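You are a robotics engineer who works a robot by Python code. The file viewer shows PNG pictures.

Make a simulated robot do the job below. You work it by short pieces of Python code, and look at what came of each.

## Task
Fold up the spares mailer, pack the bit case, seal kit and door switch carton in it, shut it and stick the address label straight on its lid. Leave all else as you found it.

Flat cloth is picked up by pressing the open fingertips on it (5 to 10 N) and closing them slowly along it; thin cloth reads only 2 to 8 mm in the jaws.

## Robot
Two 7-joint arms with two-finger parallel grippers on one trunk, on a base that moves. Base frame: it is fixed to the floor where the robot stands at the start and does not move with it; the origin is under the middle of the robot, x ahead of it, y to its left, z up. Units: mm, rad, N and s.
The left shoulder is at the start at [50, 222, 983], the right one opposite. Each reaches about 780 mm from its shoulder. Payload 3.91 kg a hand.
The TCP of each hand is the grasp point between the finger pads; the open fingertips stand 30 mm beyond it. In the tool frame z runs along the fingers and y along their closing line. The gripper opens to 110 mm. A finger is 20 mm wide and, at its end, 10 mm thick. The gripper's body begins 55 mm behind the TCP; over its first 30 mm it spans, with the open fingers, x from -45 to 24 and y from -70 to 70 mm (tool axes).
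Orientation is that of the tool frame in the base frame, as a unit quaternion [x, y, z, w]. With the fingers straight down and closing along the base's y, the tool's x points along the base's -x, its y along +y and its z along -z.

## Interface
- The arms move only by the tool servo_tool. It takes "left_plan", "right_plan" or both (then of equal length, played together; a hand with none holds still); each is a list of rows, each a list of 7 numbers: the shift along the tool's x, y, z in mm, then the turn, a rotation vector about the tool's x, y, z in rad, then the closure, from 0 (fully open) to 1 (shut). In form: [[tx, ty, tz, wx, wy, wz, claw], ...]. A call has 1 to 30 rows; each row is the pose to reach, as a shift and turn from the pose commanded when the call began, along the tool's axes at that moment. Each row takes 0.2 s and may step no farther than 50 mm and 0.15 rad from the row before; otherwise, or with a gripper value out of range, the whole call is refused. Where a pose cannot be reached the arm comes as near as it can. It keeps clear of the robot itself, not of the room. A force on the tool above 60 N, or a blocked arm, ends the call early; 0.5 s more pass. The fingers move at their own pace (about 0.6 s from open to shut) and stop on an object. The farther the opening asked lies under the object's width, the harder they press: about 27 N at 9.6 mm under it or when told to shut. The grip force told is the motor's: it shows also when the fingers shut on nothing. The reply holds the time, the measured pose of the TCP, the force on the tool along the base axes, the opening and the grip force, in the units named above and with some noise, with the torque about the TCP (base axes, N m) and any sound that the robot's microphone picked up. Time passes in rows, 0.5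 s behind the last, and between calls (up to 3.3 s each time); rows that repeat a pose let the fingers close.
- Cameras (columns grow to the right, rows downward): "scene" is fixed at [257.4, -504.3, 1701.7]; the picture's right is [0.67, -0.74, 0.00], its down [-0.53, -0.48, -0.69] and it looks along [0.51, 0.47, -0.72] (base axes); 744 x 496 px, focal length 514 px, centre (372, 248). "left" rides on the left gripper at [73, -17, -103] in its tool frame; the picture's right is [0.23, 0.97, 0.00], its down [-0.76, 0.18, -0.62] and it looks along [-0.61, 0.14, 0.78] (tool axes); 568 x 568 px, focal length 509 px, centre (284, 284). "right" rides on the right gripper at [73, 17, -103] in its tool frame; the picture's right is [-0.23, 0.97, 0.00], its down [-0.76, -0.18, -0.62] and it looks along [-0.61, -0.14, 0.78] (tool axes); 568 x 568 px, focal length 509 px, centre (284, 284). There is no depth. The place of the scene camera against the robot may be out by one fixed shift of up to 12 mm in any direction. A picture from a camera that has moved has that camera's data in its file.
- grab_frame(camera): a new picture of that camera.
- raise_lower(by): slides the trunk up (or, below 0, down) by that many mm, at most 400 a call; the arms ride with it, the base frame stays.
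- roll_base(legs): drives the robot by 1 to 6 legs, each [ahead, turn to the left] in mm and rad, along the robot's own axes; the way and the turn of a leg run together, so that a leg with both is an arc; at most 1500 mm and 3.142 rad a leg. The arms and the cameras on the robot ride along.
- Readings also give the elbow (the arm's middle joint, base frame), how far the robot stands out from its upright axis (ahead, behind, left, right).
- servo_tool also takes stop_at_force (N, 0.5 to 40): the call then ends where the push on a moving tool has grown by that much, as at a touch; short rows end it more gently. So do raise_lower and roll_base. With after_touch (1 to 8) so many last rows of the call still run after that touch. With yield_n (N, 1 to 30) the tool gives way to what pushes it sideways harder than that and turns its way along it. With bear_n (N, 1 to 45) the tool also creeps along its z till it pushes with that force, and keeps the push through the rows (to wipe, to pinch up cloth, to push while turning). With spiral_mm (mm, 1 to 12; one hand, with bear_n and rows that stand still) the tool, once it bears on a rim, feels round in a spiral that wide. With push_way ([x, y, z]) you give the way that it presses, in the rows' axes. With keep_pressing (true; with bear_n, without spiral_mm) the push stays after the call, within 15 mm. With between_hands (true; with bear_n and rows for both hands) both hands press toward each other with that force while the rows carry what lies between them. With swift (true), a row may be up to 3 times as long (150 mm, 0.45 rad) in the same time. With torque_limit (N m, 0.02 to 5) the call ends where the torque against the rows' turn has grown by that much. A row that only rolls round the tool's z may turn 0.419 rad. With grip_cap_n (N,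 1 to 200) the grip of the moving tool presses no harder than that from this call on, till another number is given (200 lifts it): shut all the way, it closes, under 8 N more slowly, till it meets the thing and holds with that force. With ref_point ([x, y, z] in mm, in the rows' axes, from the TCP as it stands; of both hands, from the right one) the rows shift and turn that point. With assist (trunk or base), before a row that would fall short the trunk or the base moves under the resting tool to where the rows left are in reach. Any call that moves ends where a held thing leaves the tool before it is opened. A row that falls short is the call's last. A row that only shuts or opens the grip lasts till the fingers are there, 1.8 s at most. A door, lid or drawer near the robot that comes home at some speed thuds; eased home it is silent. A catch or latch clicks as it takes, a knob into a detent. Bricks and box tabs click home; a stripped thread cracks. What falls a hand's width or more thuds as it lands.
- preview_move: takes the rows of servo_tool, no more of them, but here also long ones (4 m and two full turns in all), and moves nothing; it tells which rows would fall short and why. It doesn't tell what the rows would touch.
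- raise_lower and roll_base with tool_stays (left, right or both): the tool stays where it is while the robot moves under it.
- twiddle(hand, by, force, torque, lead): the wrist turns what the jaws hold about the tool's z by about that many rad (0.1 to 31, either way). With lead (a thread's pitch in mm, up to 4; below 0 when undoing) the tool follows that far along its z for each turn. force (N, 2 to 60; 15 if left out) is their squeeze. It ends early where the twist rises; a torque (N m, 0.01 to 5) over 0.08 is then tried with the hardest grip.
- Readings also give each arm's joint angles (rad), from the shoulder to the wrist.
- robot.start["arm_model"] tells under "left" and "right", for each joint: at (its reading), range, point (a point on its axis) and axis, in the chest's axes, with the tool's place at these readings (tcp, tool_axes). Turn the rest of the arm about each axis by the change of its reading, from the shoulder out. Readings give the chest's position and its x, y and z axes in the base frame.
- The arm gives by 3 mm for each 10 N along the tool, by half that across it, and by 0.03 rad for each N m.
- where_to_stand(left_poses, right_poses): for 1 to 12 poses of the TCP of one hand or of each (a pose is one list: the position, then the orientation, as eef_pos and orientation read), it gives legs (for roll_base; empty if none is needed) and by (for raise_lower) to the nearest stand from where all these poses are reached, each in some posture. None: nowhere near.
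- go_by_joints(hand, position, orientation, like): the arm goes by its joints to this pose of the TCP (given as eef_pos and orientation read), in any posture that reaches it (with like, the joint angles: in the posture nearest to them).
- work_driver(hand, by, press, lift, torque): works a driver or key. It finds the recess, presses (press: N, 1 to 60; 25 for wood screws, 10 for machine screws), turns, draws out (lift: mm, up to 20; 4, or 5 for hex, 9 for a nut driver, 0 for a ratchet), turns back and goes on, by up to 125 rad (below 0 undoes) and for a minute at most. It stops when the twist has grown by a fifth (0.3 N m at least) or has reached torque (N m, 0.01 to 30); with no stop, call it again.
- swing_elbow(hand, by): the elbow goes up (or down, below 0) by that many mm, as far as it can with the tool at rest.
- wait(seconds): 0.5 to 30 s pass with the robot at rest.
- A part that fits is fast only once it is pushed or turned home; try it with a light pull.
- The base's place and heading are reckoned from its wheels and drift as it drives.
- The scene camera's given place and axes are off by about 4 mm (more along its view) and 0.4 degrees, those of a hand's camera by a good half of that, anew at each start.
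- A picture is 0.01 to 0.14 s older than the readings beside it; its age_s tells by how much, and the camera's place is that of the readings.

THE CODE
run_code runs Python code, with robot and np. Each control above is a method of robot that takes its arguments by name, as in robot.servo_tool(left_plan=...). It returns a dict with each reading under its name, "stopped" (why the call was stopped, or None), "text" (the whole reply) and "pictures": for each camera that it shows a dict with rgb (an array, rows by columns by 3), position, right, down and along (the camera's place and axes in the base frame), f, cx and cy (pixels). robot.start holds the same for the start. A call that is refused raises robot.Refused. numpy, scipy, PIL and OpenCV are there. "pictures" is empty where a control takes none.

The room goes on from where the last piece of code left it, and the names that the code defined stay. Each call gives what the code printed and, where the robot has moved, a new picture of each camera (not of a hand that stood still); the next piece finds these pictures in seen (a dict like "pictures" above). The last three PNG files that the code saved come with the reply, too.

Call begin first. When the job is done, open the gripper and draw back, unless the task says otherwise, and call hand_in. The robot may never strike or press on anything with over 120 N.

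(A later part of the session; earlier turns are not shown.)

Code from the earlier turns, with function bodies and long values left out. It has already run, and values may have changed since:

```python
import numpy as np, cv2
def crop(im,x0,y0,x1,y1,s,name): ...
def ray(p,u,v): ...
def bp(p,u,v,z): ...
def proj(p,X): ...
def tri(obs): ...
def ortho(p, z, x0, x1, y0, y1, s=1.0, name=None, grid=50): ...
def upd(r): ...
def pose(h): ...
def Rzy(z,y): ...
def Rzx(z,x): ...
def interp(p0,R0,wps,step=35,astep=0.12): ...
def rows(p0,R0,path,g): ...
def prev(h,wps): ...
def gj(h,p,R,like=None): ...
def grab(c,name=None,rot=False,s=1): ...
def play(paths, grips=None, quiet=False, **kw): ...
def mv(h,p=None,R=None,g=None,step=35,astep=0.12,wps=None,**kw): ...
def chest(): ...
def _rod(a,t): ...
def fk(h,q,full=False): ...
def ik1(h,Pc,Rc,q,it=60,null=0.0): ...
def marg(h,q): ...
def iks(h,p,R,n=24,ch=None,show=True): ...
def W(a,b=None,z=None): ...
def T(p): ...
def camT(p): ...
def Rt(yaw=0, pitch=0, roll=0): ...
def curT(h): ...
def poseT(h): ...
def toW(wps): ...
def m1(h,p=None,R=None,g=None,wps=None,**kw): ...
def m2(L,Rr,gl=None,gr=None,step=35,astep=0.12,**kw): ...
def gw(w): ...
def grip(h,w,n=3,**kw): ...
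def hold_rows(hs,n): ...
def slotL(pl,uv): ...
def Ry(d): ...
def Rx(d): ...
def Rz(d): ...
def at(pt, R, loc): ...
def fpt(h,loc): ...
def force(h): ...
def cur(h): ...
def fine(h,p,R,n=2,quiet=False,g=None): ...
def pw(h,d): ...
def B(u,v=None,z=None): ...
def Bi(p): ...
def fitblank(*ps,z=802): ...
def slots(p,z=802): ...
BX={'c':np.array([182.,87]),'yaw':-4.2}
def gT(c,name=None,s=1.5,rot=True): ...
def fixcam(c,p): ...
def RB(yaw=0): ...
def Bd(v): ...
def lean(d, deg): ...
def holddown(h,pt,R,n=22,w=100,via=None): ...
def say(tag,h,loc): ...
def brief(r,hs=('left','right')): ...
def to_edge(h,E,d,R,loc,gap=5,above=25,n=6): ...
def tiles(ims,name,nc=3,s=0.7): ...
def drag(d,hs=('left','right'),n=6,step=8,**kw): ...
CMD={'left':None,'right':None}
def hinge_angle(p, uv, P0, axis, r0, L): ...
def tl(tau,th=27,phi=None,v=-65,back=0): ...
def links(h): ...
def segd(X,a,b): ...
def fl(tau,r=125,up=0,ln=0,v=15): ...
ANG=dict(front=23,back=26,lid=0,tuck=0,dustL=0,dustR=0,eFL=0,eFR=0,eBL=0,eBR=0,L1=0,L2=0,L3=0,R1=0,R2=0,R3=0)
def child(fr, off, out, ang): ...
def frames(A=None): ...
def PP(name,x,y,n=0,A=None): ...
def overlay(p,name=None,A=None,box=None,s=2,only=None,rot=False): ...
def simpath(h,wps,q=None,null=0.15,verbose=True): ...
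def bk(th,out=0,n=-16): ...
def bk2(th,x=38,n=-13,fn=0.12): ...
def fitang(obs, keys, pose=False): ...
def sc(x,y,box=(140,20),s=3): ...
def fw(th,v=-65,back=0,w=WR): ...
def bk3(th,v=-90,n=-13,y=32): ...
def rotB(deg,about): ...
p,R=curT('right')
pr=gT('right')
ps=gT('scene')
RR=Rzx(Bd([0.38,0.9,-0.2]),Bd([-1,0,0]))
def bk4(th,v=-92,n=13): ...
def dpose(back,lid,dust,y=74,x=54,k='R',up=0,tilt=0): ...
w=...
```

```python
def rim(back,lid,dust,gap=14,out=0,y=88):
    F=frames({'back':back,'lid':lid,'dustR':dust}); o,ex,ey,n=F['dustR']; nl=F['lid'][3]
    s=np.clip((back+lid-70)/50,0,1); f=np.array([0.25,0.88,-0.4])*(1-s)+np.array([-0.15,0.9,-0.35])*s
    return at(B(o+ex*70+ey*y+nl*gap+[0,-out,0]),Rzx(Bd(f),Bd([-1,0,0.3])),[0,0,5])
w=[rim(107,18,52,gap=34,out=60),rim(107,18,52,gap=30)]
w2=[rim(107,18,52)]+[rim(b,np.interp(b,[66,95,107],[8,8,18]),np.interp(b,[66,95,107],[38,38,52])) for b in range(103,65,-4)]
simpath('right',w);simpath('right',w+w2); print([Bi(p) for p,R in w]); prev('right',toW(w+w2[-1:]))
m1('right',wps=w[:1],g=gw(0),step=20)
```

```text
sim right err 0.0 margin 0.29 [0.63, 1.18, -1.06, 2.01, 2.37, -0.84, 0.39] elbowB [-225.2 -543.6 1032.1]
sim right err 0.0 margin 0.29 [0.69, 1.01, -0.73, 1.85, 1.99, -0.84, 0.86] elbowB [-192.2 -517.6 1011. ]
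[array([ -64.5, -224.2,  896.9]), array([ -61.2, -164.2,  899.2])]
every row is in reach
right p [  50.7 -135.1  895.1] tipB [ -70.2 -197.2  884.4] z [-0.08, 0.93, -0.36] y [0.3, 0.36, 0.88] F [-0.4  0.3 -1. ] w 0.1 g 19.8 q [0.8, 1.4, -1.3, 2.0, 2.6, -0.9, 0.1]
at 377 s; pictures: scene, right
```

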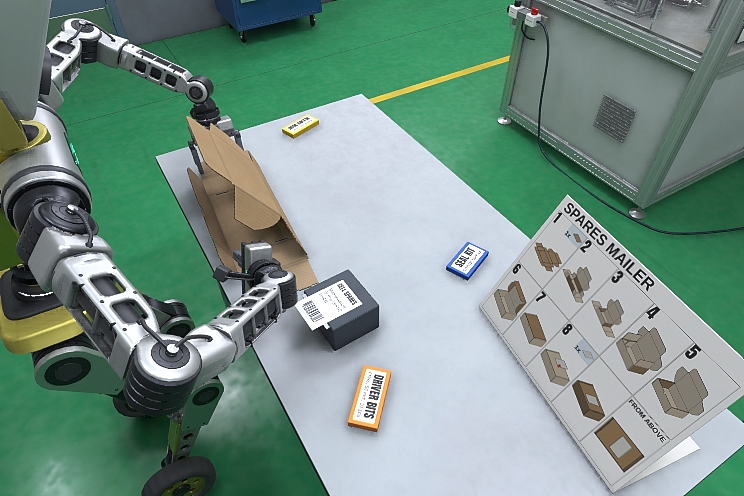

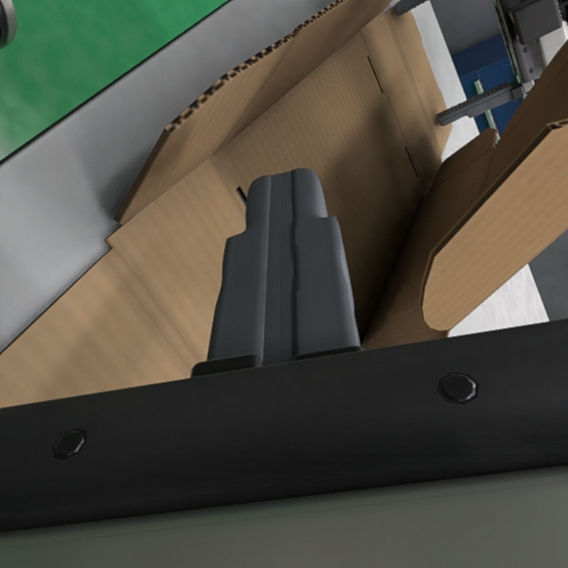

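```python
overlay(gT('right'),'c.png',s=1.5)
m1('right',wps=w[1:]+w2+[w2[-1]]*4,step=9,astep=0.06)
overlay(gT('scene'),'a.png',A={'back':66,'lid':8,'dustR':38},box=(140,20,440,330),s=3)
m1('right',wps=[rim(b,12,45) for b in (72,80,88,96)]+[rim(96,14,50,gap=20,out=70)],step=12,astep=0.08,quiet=True); upd(robot.wait(seconds=1))
overlay(gT('scene'),'b.png',A={'back':85,'lid':14,'dustR':50},box=(140,20,440,330),s=3);
```

```text
right p [196.4 -97.  972.3] tipB [  82.8 -148.7  960.2] z [0.28, 0.87, -0.4] y [0.3, 0.32, 0.9] F [-0.5  0.3 -0.5] w 0.1 g 19.0 q [1.1, 1.1, -1.3, 1.8, 2.3, -0.6, 0.6]
at 389 s; pictures: scene, right, c.png, a.png, b.png
```

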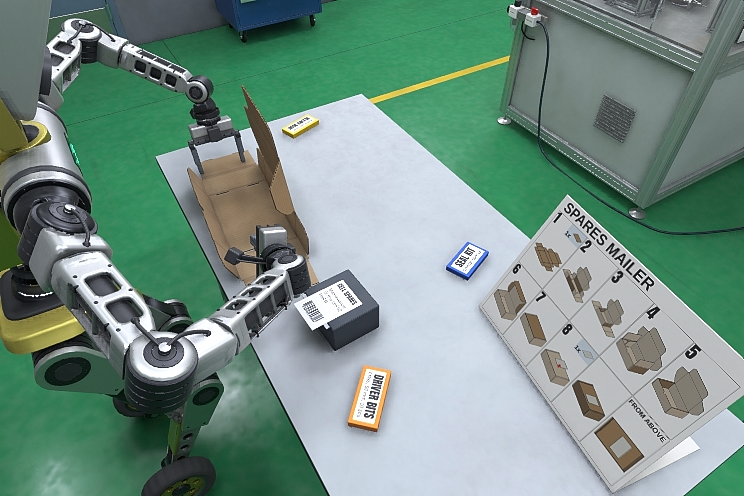

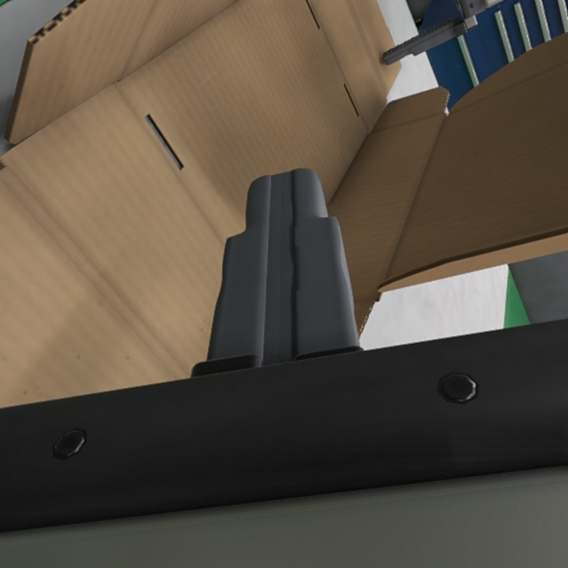

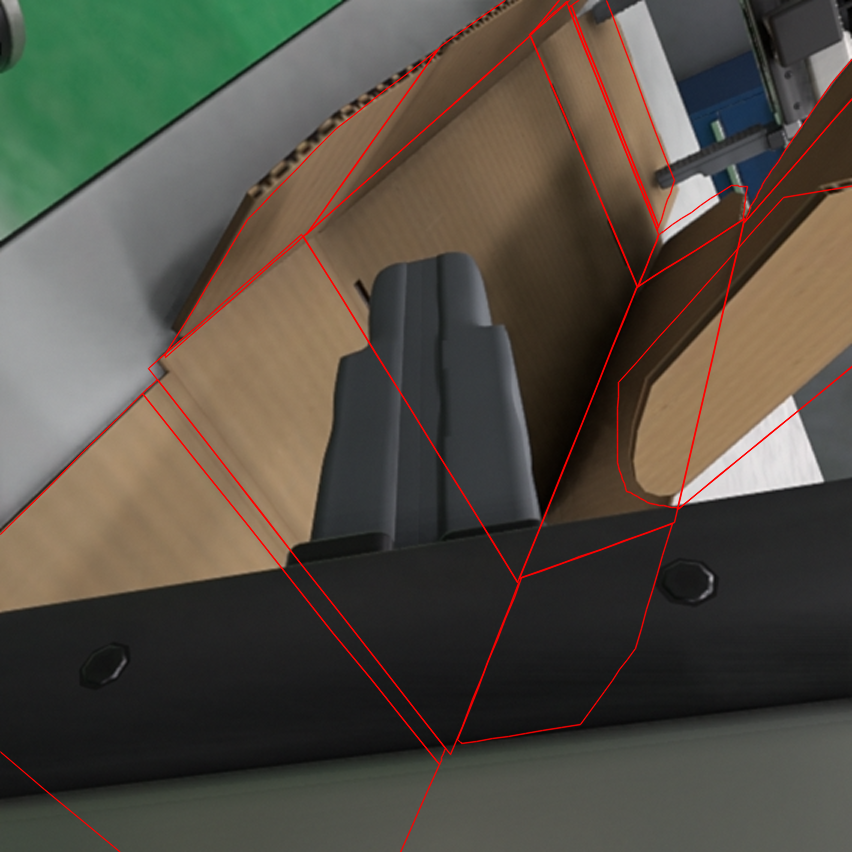

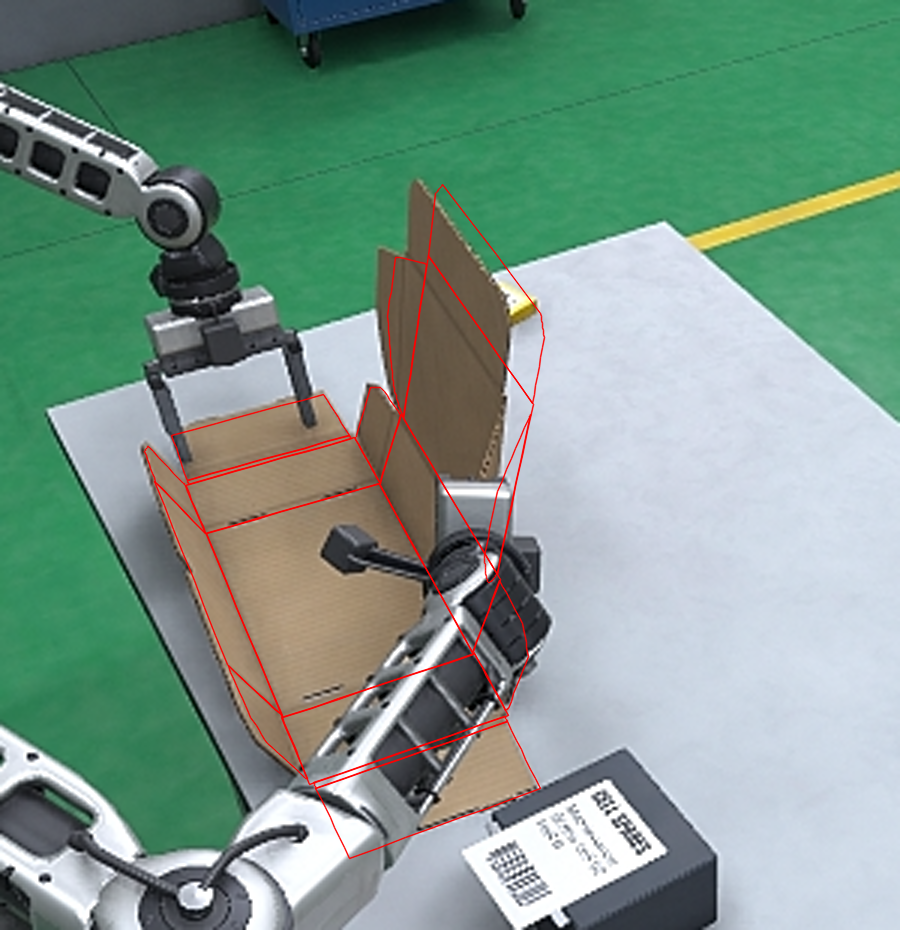

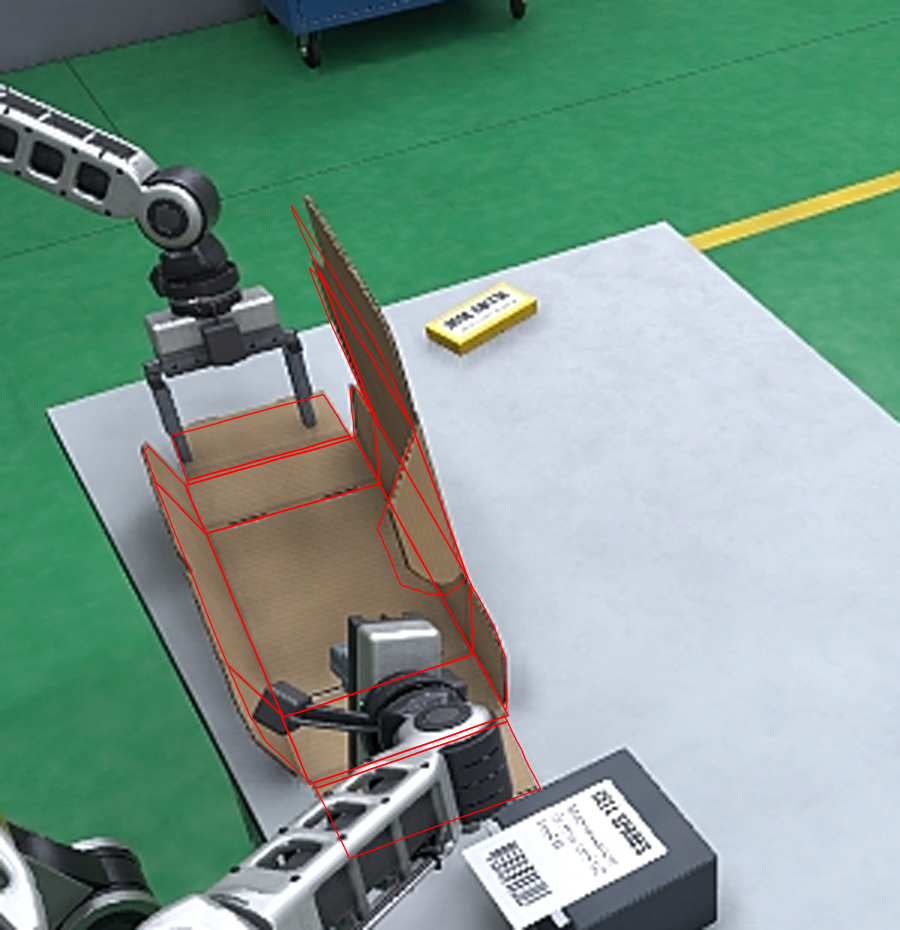

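```python
p,R=curT('left'); m1('left',wps=[(p+[0,0,30],R),(B(-20,235,960),RB(-90))],quiet=True)
m1('right',B(-30,-250,960),RB(90),g=gw(100),quiet=True,step=25)
r=upd(robot.roll_base(legs=[[50,0]])); CMD={'left':None,'right':None}; print(T(r['chest position']),r['robot x, y, heading'],r['stopped'])
m2([(B(-20,240,970),RB(-90))],[(B(-20,-250,970),RB(90))],gl=0,gr=0); upd(robot.wait(seconds=1));CMD={'left':None,'right':None}
ANG.update(back=85,lid=12,dustR=48)
PL=gT('left');PR=gT('right');fitblank(PL);fitblank(PR);fitblank(PL,PR);d=Bd([1,0,0])
overlay(PL,'a.png',s=1.5);overlay(PR,'b.png',s=1.5);
```

```text
[-220.6   49.9 1135.8] [423.3, 458.2, -0.28] None
left p [132.  325.2 969.4] tipB [-20.7 240.4 939.4] z [0.0, 0.0, -1.0] y [1.0, -0.08, 0.0] F [0.  0.  0.6] w 108.0 g 0.0 q [2.1, 1.2, -2.1, 2.2, 1.7, -1.4, -0.7]
right p [  94.  -164.4  971.4] tipB [ -20.1 -250.6  941.4] z [-0.0, 0.0, -1.0] y [-1.0, 0.08, 0.0] F [0.7 0.1 0.2] w 109.6 g 0.0 q [1.4, 1.1, -1.3, 2.3, 1.6, -1.7, -0.3]
blank [145.2  91.3  -5.1] slots [0, 1] res [ 0.  -0.   0.3 -0.   0.  -0.2]
blank [141.4  84.9  -5.3] slots [2, 3] res [ 0.4  0.1 -0.9 -0.4 -0.1  0.7]
blank [143.   88.1  -5.7] slots [0, 1, 2, 3] res [-1.  -3.7 -0.6 -0.9 -2.8 -1.   1.3  3.2 -1.4  0.6  3.4 -0. ]
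at 399 s; pictures: scene, right, left, a.png, b.png
```

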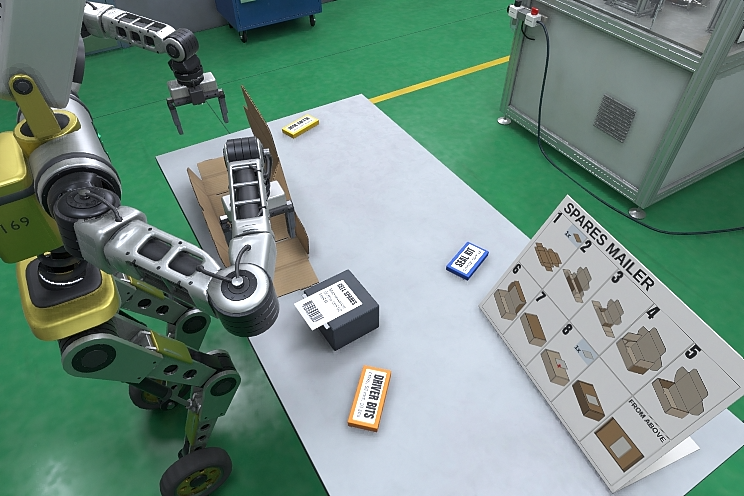

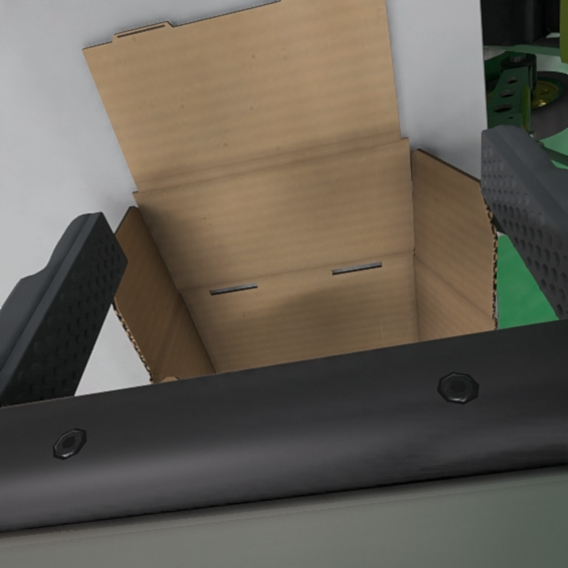

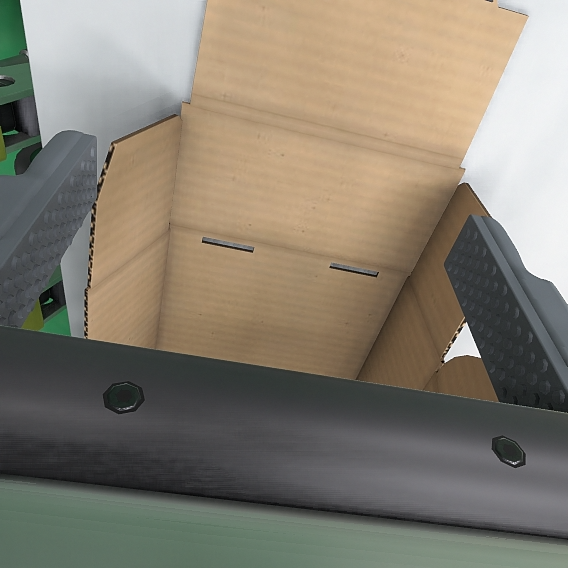

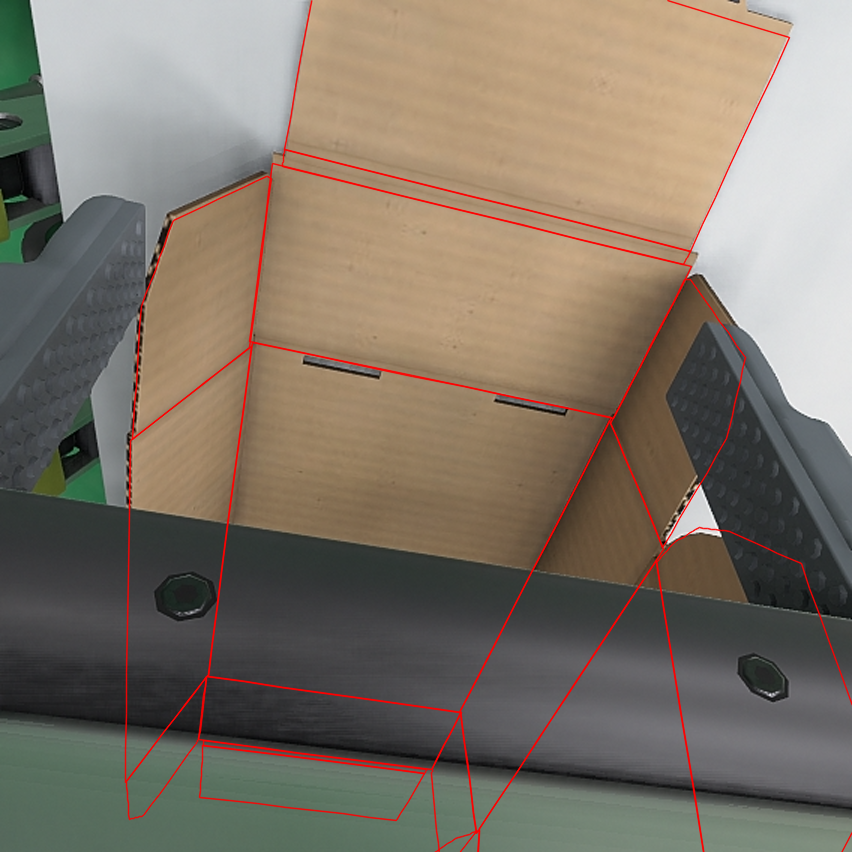

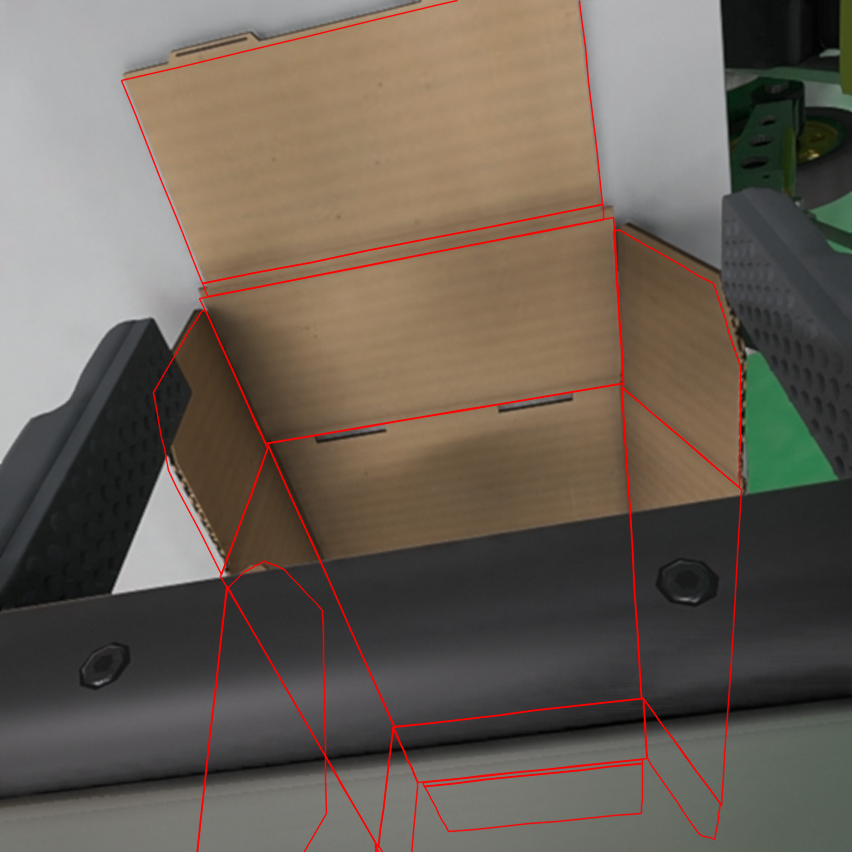

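```python
BX['yaw']=-5.3; d=Bd([1,0,0])
holddown('left',B(-22,45,802),lean(Bd([0,-1,0]),8)*RB(-90),w=70,n=24,via=[(B(-22,60,950),lean(Bd([0,-1,0]),8)*RB(-90))])
p,R=dpose(85,12,48,y=165,x=56)
w=[(B(-10,-250,1080),RB(70)),(p+Bd([-10,-40,0]),R),(p,R)]
simpath('right',w); simpath('right',w+[dpose(85,12,48),dpose(85,0,0),dpose(86,-32,-20)])
m1('right',wps=w,g=gw(40),step=25); fine('right',p,R,n=1)
overlay(gT('right'),'b.png',s=1.5);
```

```text
left p [124.1 138.1 833.3] tipB [-23.5  43.8 803.6] z [-0.01, -0.14, -0.99] y [1.0, -0.09, -0.0] F [-2.2  3.  22.3] w 70.1 g 0.1 q [1.7, 0.5, -2.1, 2.0, 1.5, -0.9, -0.2]
sim right err 0.0 margin 0.21 [2.12, 0.68, -1.76, 2.06, 1.9, -1.5, 0.7] elbowB [ -60.1 -436.5 1259.9]
sim right err 0.2 margin 0.04 [1.62, 0.15, -1.94, 0.56, 2.21, -1.97, -1.4] elbowB [  11.7 -283.1 1141.9]
right p [ 153.1  -65.2 1062.5] tipB [  27.9 -151.8 1032.7] z [0.12, -0.02, -0.99] y [-0.59, 0.8, -0.09] F [0.4 0.  0.5] w 40.5 g 0.0 q [1.8, 0.7, -1.4, 2.1, 1.7, -1.8, 0.8]
right p [ 151.3  -69.4 1066.4] tipB [  26.4 -156.  1036.6] z [0.12, -0.01, -0.99] y [-0.59, 0.8, -0.08] F [-0.  -0.5  0. ] w 40.5 g 0.0 q [1.8, 0.7, -1.4, 2.1, 1.7, -1.8, 0.8]
at 410 s; pictures: scene, right, left, b.png
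```

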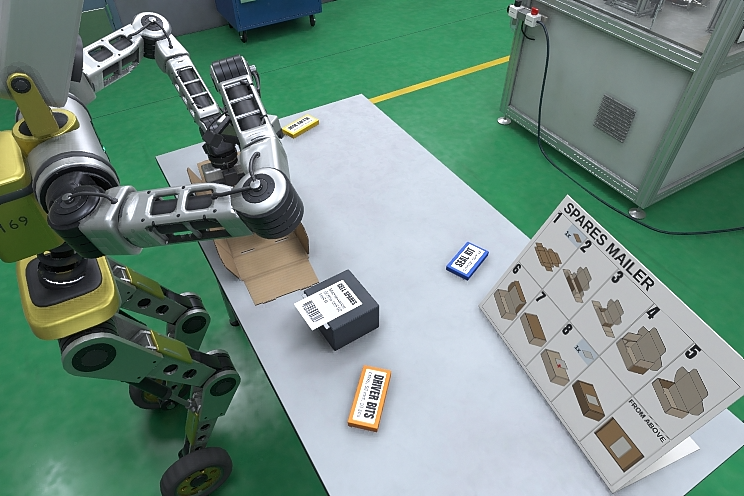

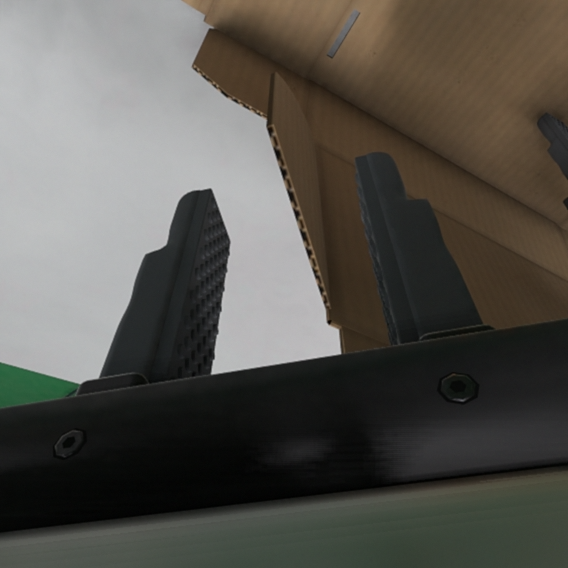

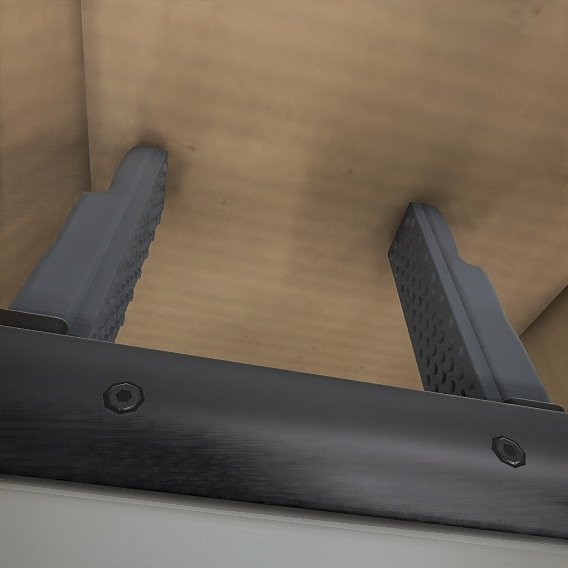

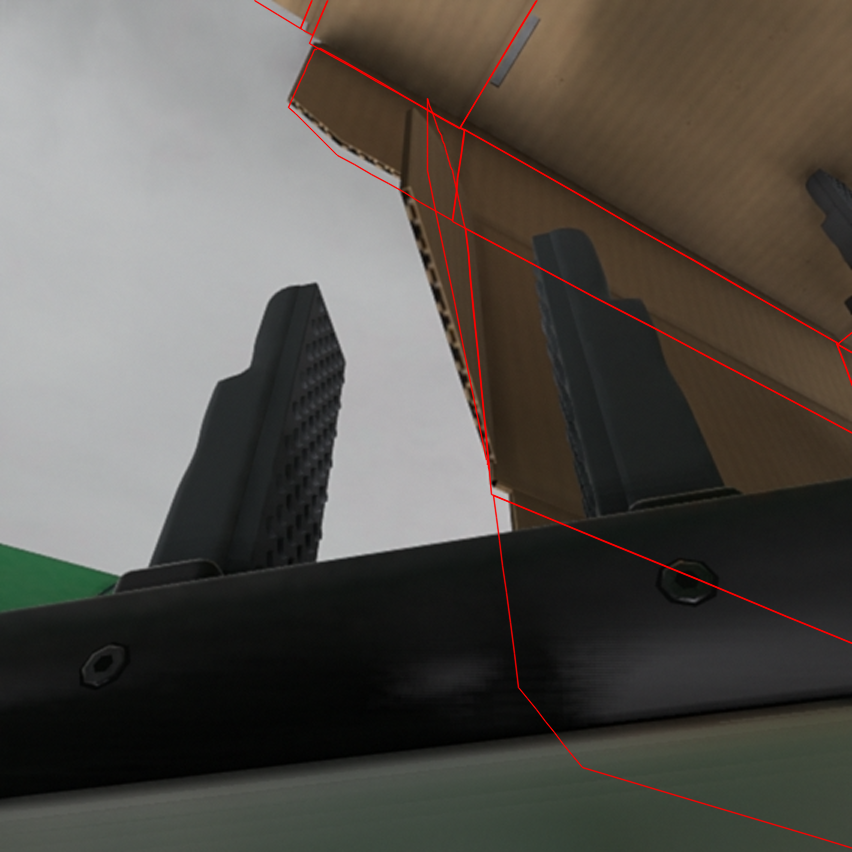

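```python
m1('right',wps=[dpose(85,12,45,y=74,x=55)],step=12,quiet=True)
p,R=cur('right'); play({'right':[(p,R)]*8},{'right':[gw(w) for w in (30,20,12,7,3,0,0,0)]})
seq=[(85,12,45),(85,8,25),(86,2,5),(88,-8,-10),(90,-18,-20),(91,-28,-20)]
w=[dpose(*s,x=55,up=1) for s in seq]
m1('right',wps=w+[w[-1]]*4,step=6,astep=0.05)
overlay(gT('scene'),'a.png',A={'back':91,'lid':-28,'dustR':-20},box=(140,20,440,330),s=3)
overlay(gT('right'),'b.png',A={'back':91,'lid':-28,'dustR':-20},s=1.5);
```

```text
right p [162.9 -68.8 976.4] tipB [  37.7 -154.1  946.6] z [0.12, -0.0, -0.99] y [-0.64, 0.77, -0.08] F [0.8 2.5 1.1] w 2.4 g 27.2 q [1.6, 0.7, -1.5, 2.1, 1.5, -1.6, 0.7]
right p [270.4 -93.7 963.4] tipB [ 130.6 -168.9  936.3] z [-0.43, 0.05, -0.9] y [-0.88, -0.26, 0.4] F [ 2.5 -2.9 -4. ] w 2.5 g 27.0 q [1.5, 0.4, -1.5, 1.1, 1.8, -1.9, -1.1]
at 423 s; pictures: scene, right, a.png, b.png
```

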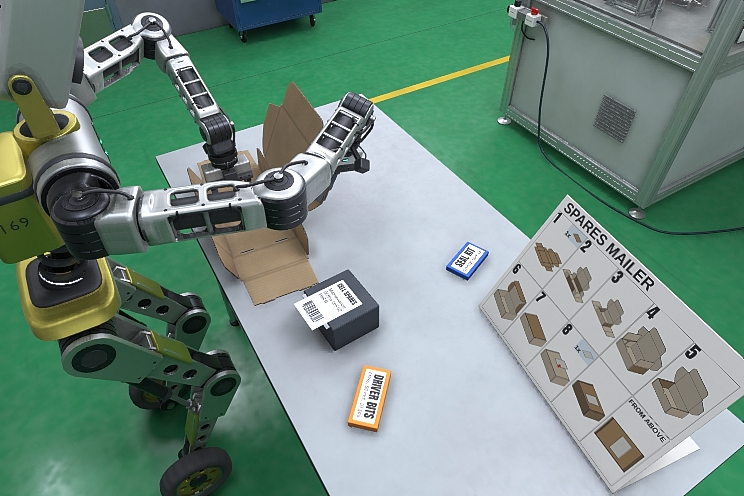

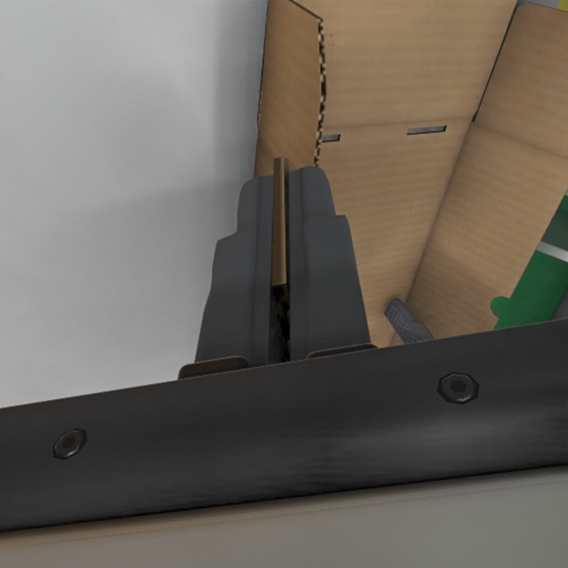

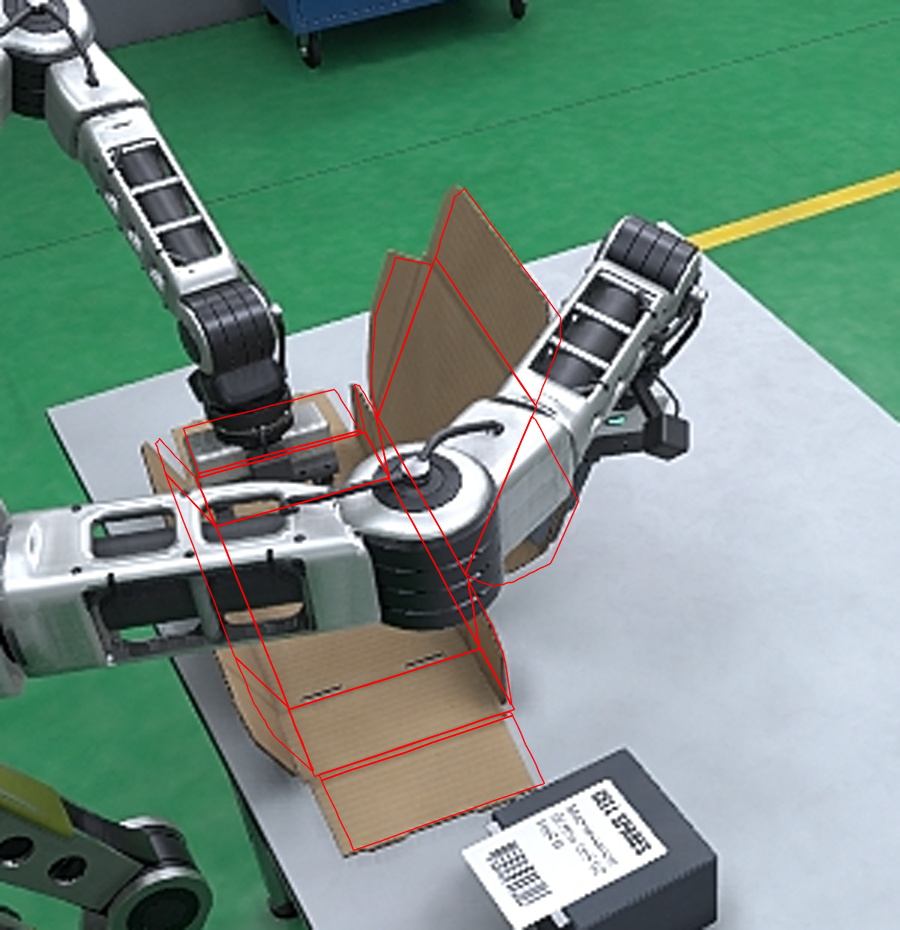

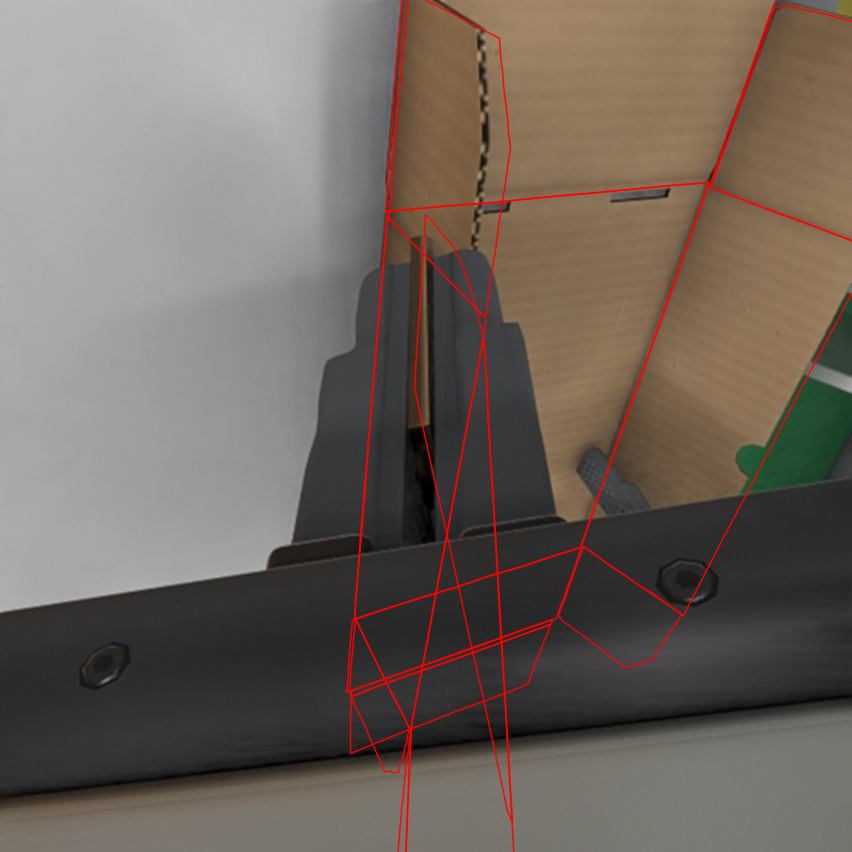

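```python
m1('right',wps=[dpose(89,-12,0,x=55,up=1)],step=6,astep=0.05)
grip('right',70,3,quiet=True)
m1('right',wps=[dpose(89,-12,0,x=60,y=170)],step=15,quiet=True)
upd(robot.wait(seconds=1.5));CMD['right']=None
ANG.update(back=85,lid=-10,dustR=0); pr=gT('right');fitblank(pr)
overlay(gT('scene'),'a.png',box=(140,20,440,330),s=3);overlay(pr,'b.png',s=1.5);
```

```text
right p [230.3 -92.  980.5] tipB [  96.8 -171.1  951.3] z [-0.22, 0.03, -0.97] y [-0.97, 0.09, 0.22] F [ 0.9  1.5 -6.7] w 2.3 g 26.8 q [1.6, 0.6, -1.5, 1.5, 1.8, -1.8, -0.5]
blank [141.7  85.5  -5.7] slots [2, 3] res [ 0.4 -0.2 -0.3 -0.4  0.2  0.4]
at 429 s; pictures: scene, right, a.png, b.png
```

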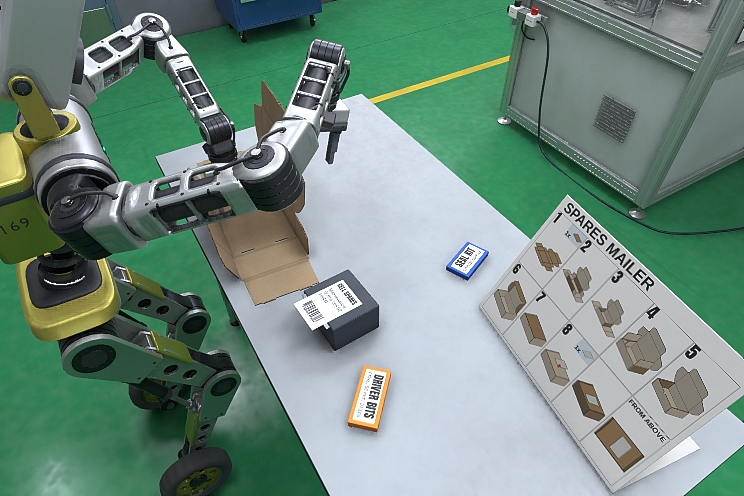

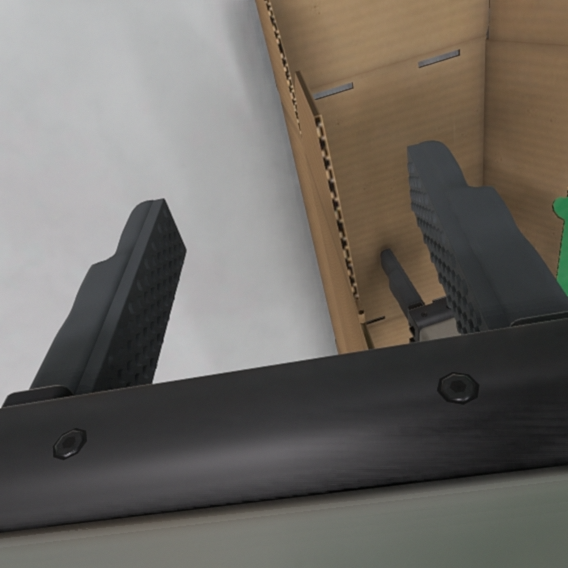

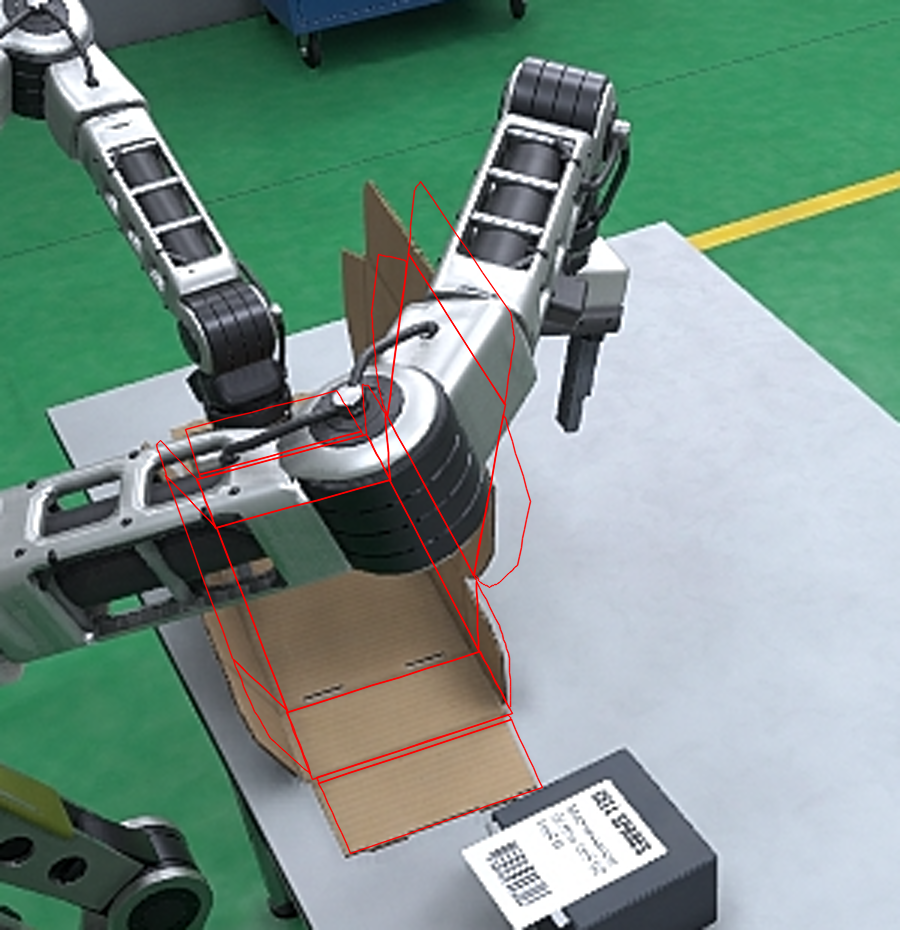

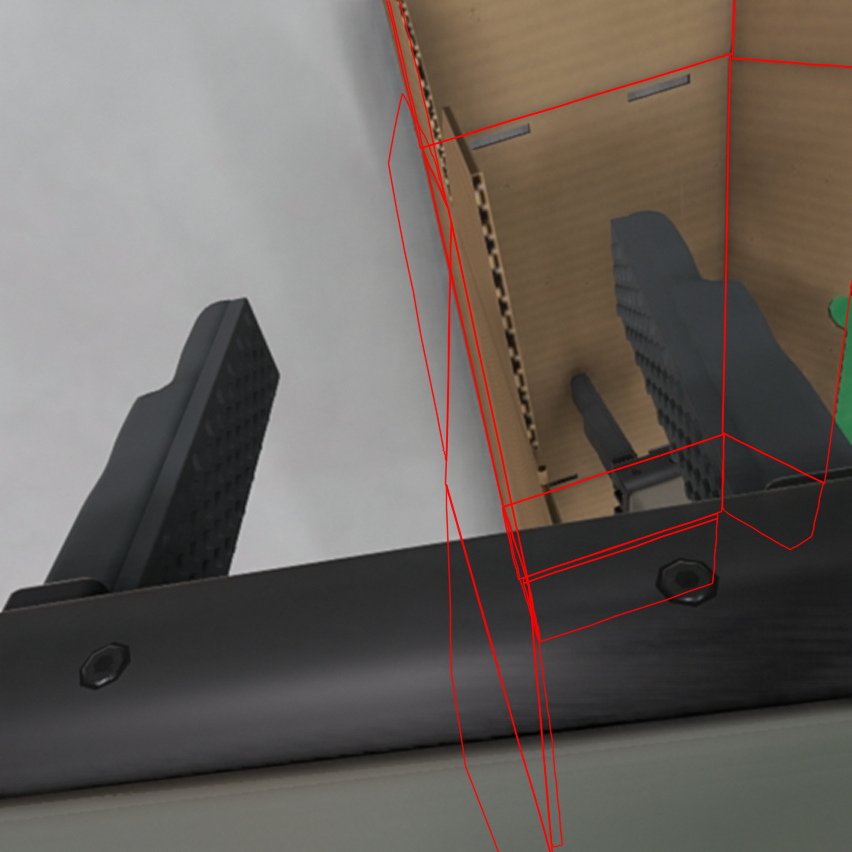

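```python
ANG.update(back=85,lid=-1,dustR=3); d=Bd([1,0,0])
m1('right',wps=[(B(40,-230,1070),RB(90)),(B(-60,-150,960),RB(90))],g=gw(105),step=25,quiet=True)
p,R=curT('left'); m1('left',p+[0,0,12],quiet=True)
holddown('left',B(0,50,802),lean(Bd([0,-1,0]),8)*RB(-90),w=45,n=24)
def fw(th,v=-70,back=0,w=105):
    p,R=at(PP('front',60,v,-1.5,{'front':th}),lean(d,np.clip(88-th,0,15))*RB(90),[0,w/2,30])
    return p-d*back,R
p,R=fw(66,back=12)
m1('right',wps=[(p+[0,0,50],R),(p,R)],step=20,quiet=True); fine('right',p,R,n=1)
wps=[fw(t) for t in np.arange(66,119,4)]; m1('right',wps=wps+[wps[-1]]*4,step=8)
overlay(gT('right'),'a.png',A={'front':118},s=1.5)
m1('right',wps=[fw(t) for t in (108,98,88,78)],step=10,quiet=True); upd(robot.wait(seconds=1.5))
pr=gT('right'); overlay(pr,'b.png',A={'front':90},s=1.5);
```

```text
left p [147.9 136.9 833.7] tipB [  1.2  47.6 804. ] z [-0.01, -0.14, -0.99] y [1.0, -0.1, 0.0] F [-0.4  3.  23.5] w 45.4 g 0.4 q [1.7, 0.5, -2.1, 2.0, 1.5, -1.0, -0.3]
right p [ 59.3  24.4 896.2] tipB [-68.2 -69.  867.2] z [0.26, -0.02, -0.97] y [-0.96, 0.1, -0.26] F [-0.3  0.   0.1] w 105.4 g 0.0 q [1.7, 0.3, -1.9, 2.3, 1.2, -1.5, 0.6]
right p [133.4  15.9 887. ] tipB [ -1.5 -70.1 857. ] z [-0.0, -0.0, -1.0] y [-1.0, 0.09, 0.0] F [-2.1  0.9 -0.2] w 105.9 g 1.7 q [1.6, 0.4, -1.8, 1.9, 1.5, -1.3, 0.1]
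at 447 s; pictures: scene, right, left, a.png, b.png
```

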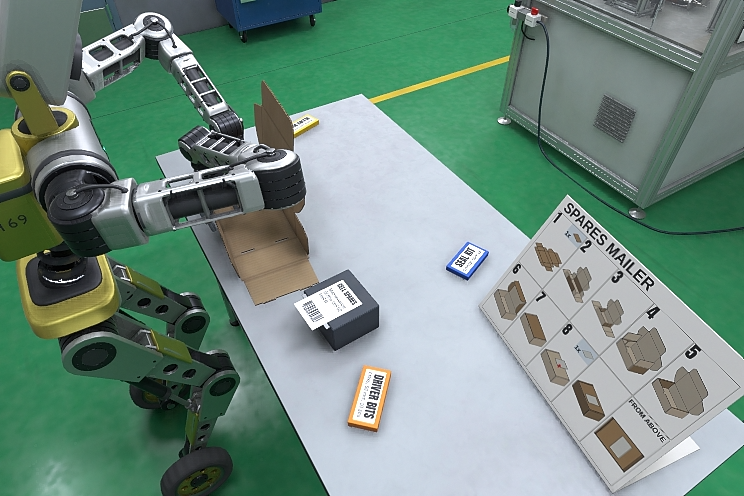

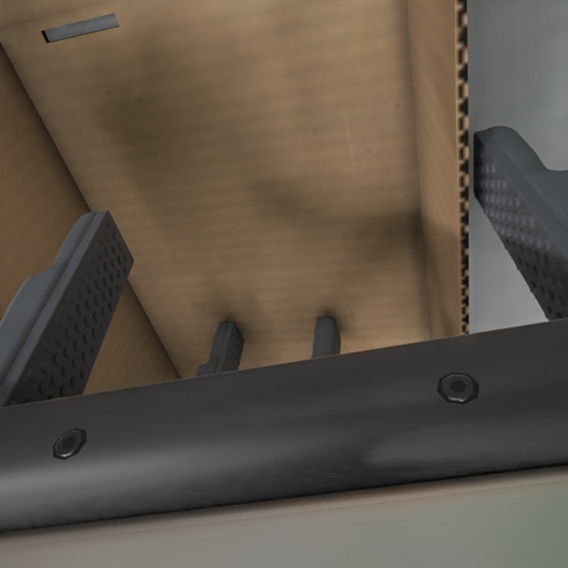

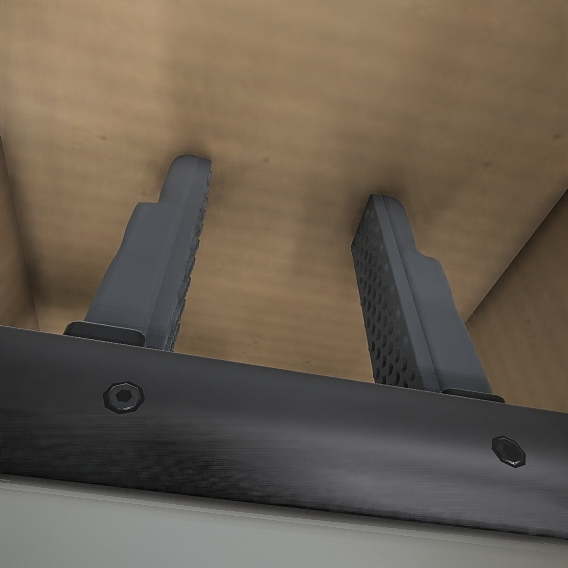

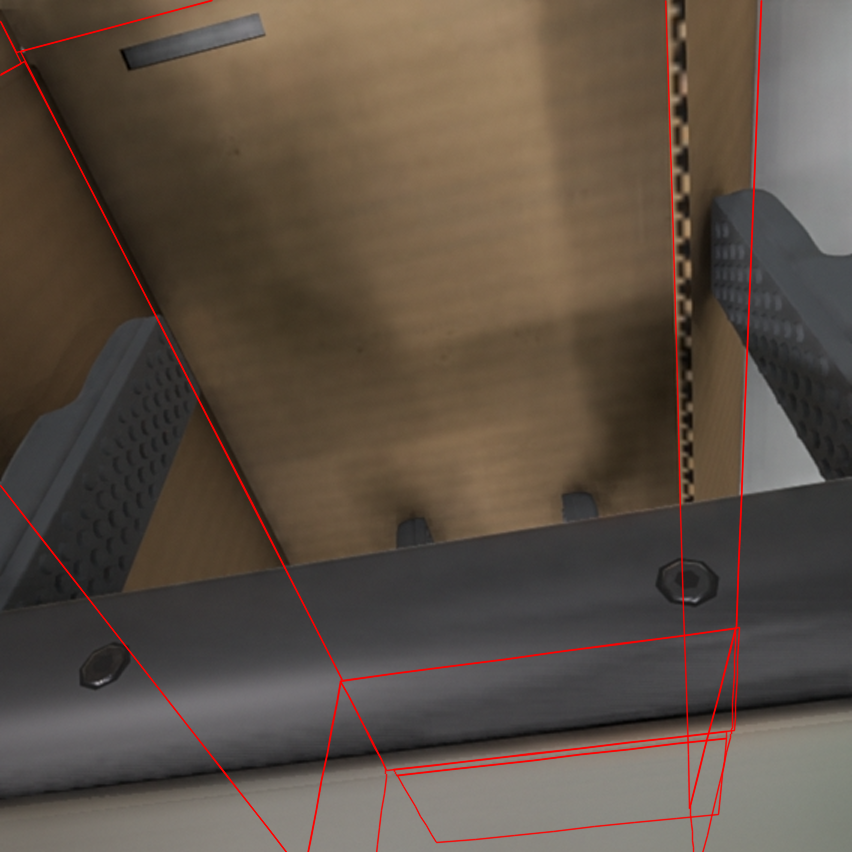

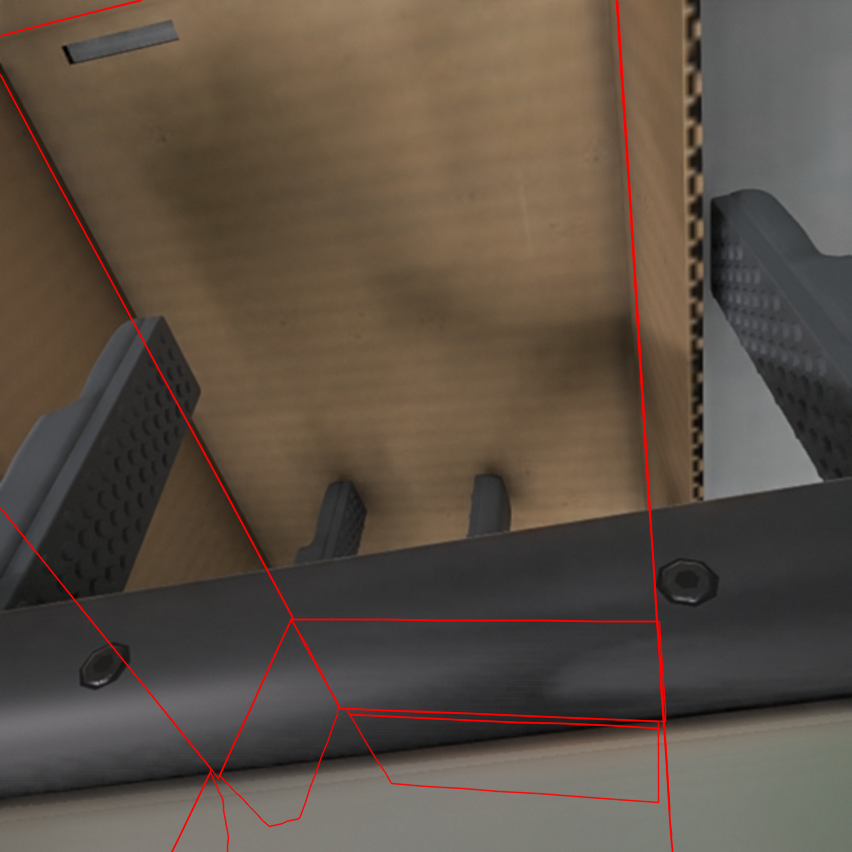

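```python
p,R=curT('left'); m1('left',p+[0,0,12],quiet=True)
holddown('left',B(6,50,802),lean(Bd([0,-1,0]),8)*RB(-90),w=20,n=24)
m1('right',wps=[fw(76,w=80)],g=gw(80),quiet=True)
wps=[fw(t,w=80) for t in np.arange(82,132,4)]; m1('right',wps=wps+[wps[-1]]*4,step=8)
overlay(gT('right'),'a.png',A={'front':130},s=1.5)
m1('right',wps=[fw(t,w=80) for t in (120,110,100,90,80)],step=10,quiet=True); upd(robot.wait(seconds=1.5))
pr=gT('right'); overlay(pr,'b.png',A={'front':90},s=1.5);
```

```text
left p [153.3 137.7 834.4] tipB [  6.3  49.2 804.6] z [-0.01, -0.13, -0.99] y [1.0, -0.1, -0.0] F [-3.9  4.  23.6] w 20.1 g 0.1 q [1.7, 0.5, -2.1, 1.9, 1.5, -1.0, -0.3]
right p [130.4  16.5 880.4] tipB [ -4.7 -69.9 850.4] z [-0.01, -0.0, -1.0] y [-1.0, 0.09, 0.01] F [-2.6  1.3  2.2] w 80.0 g 1.6 q [1.6, 0.4, -1.8, 1.9, 1.5, -1.4, 0.1]
at 459 s; pictures: scene, right, left, a.png, b.png
```

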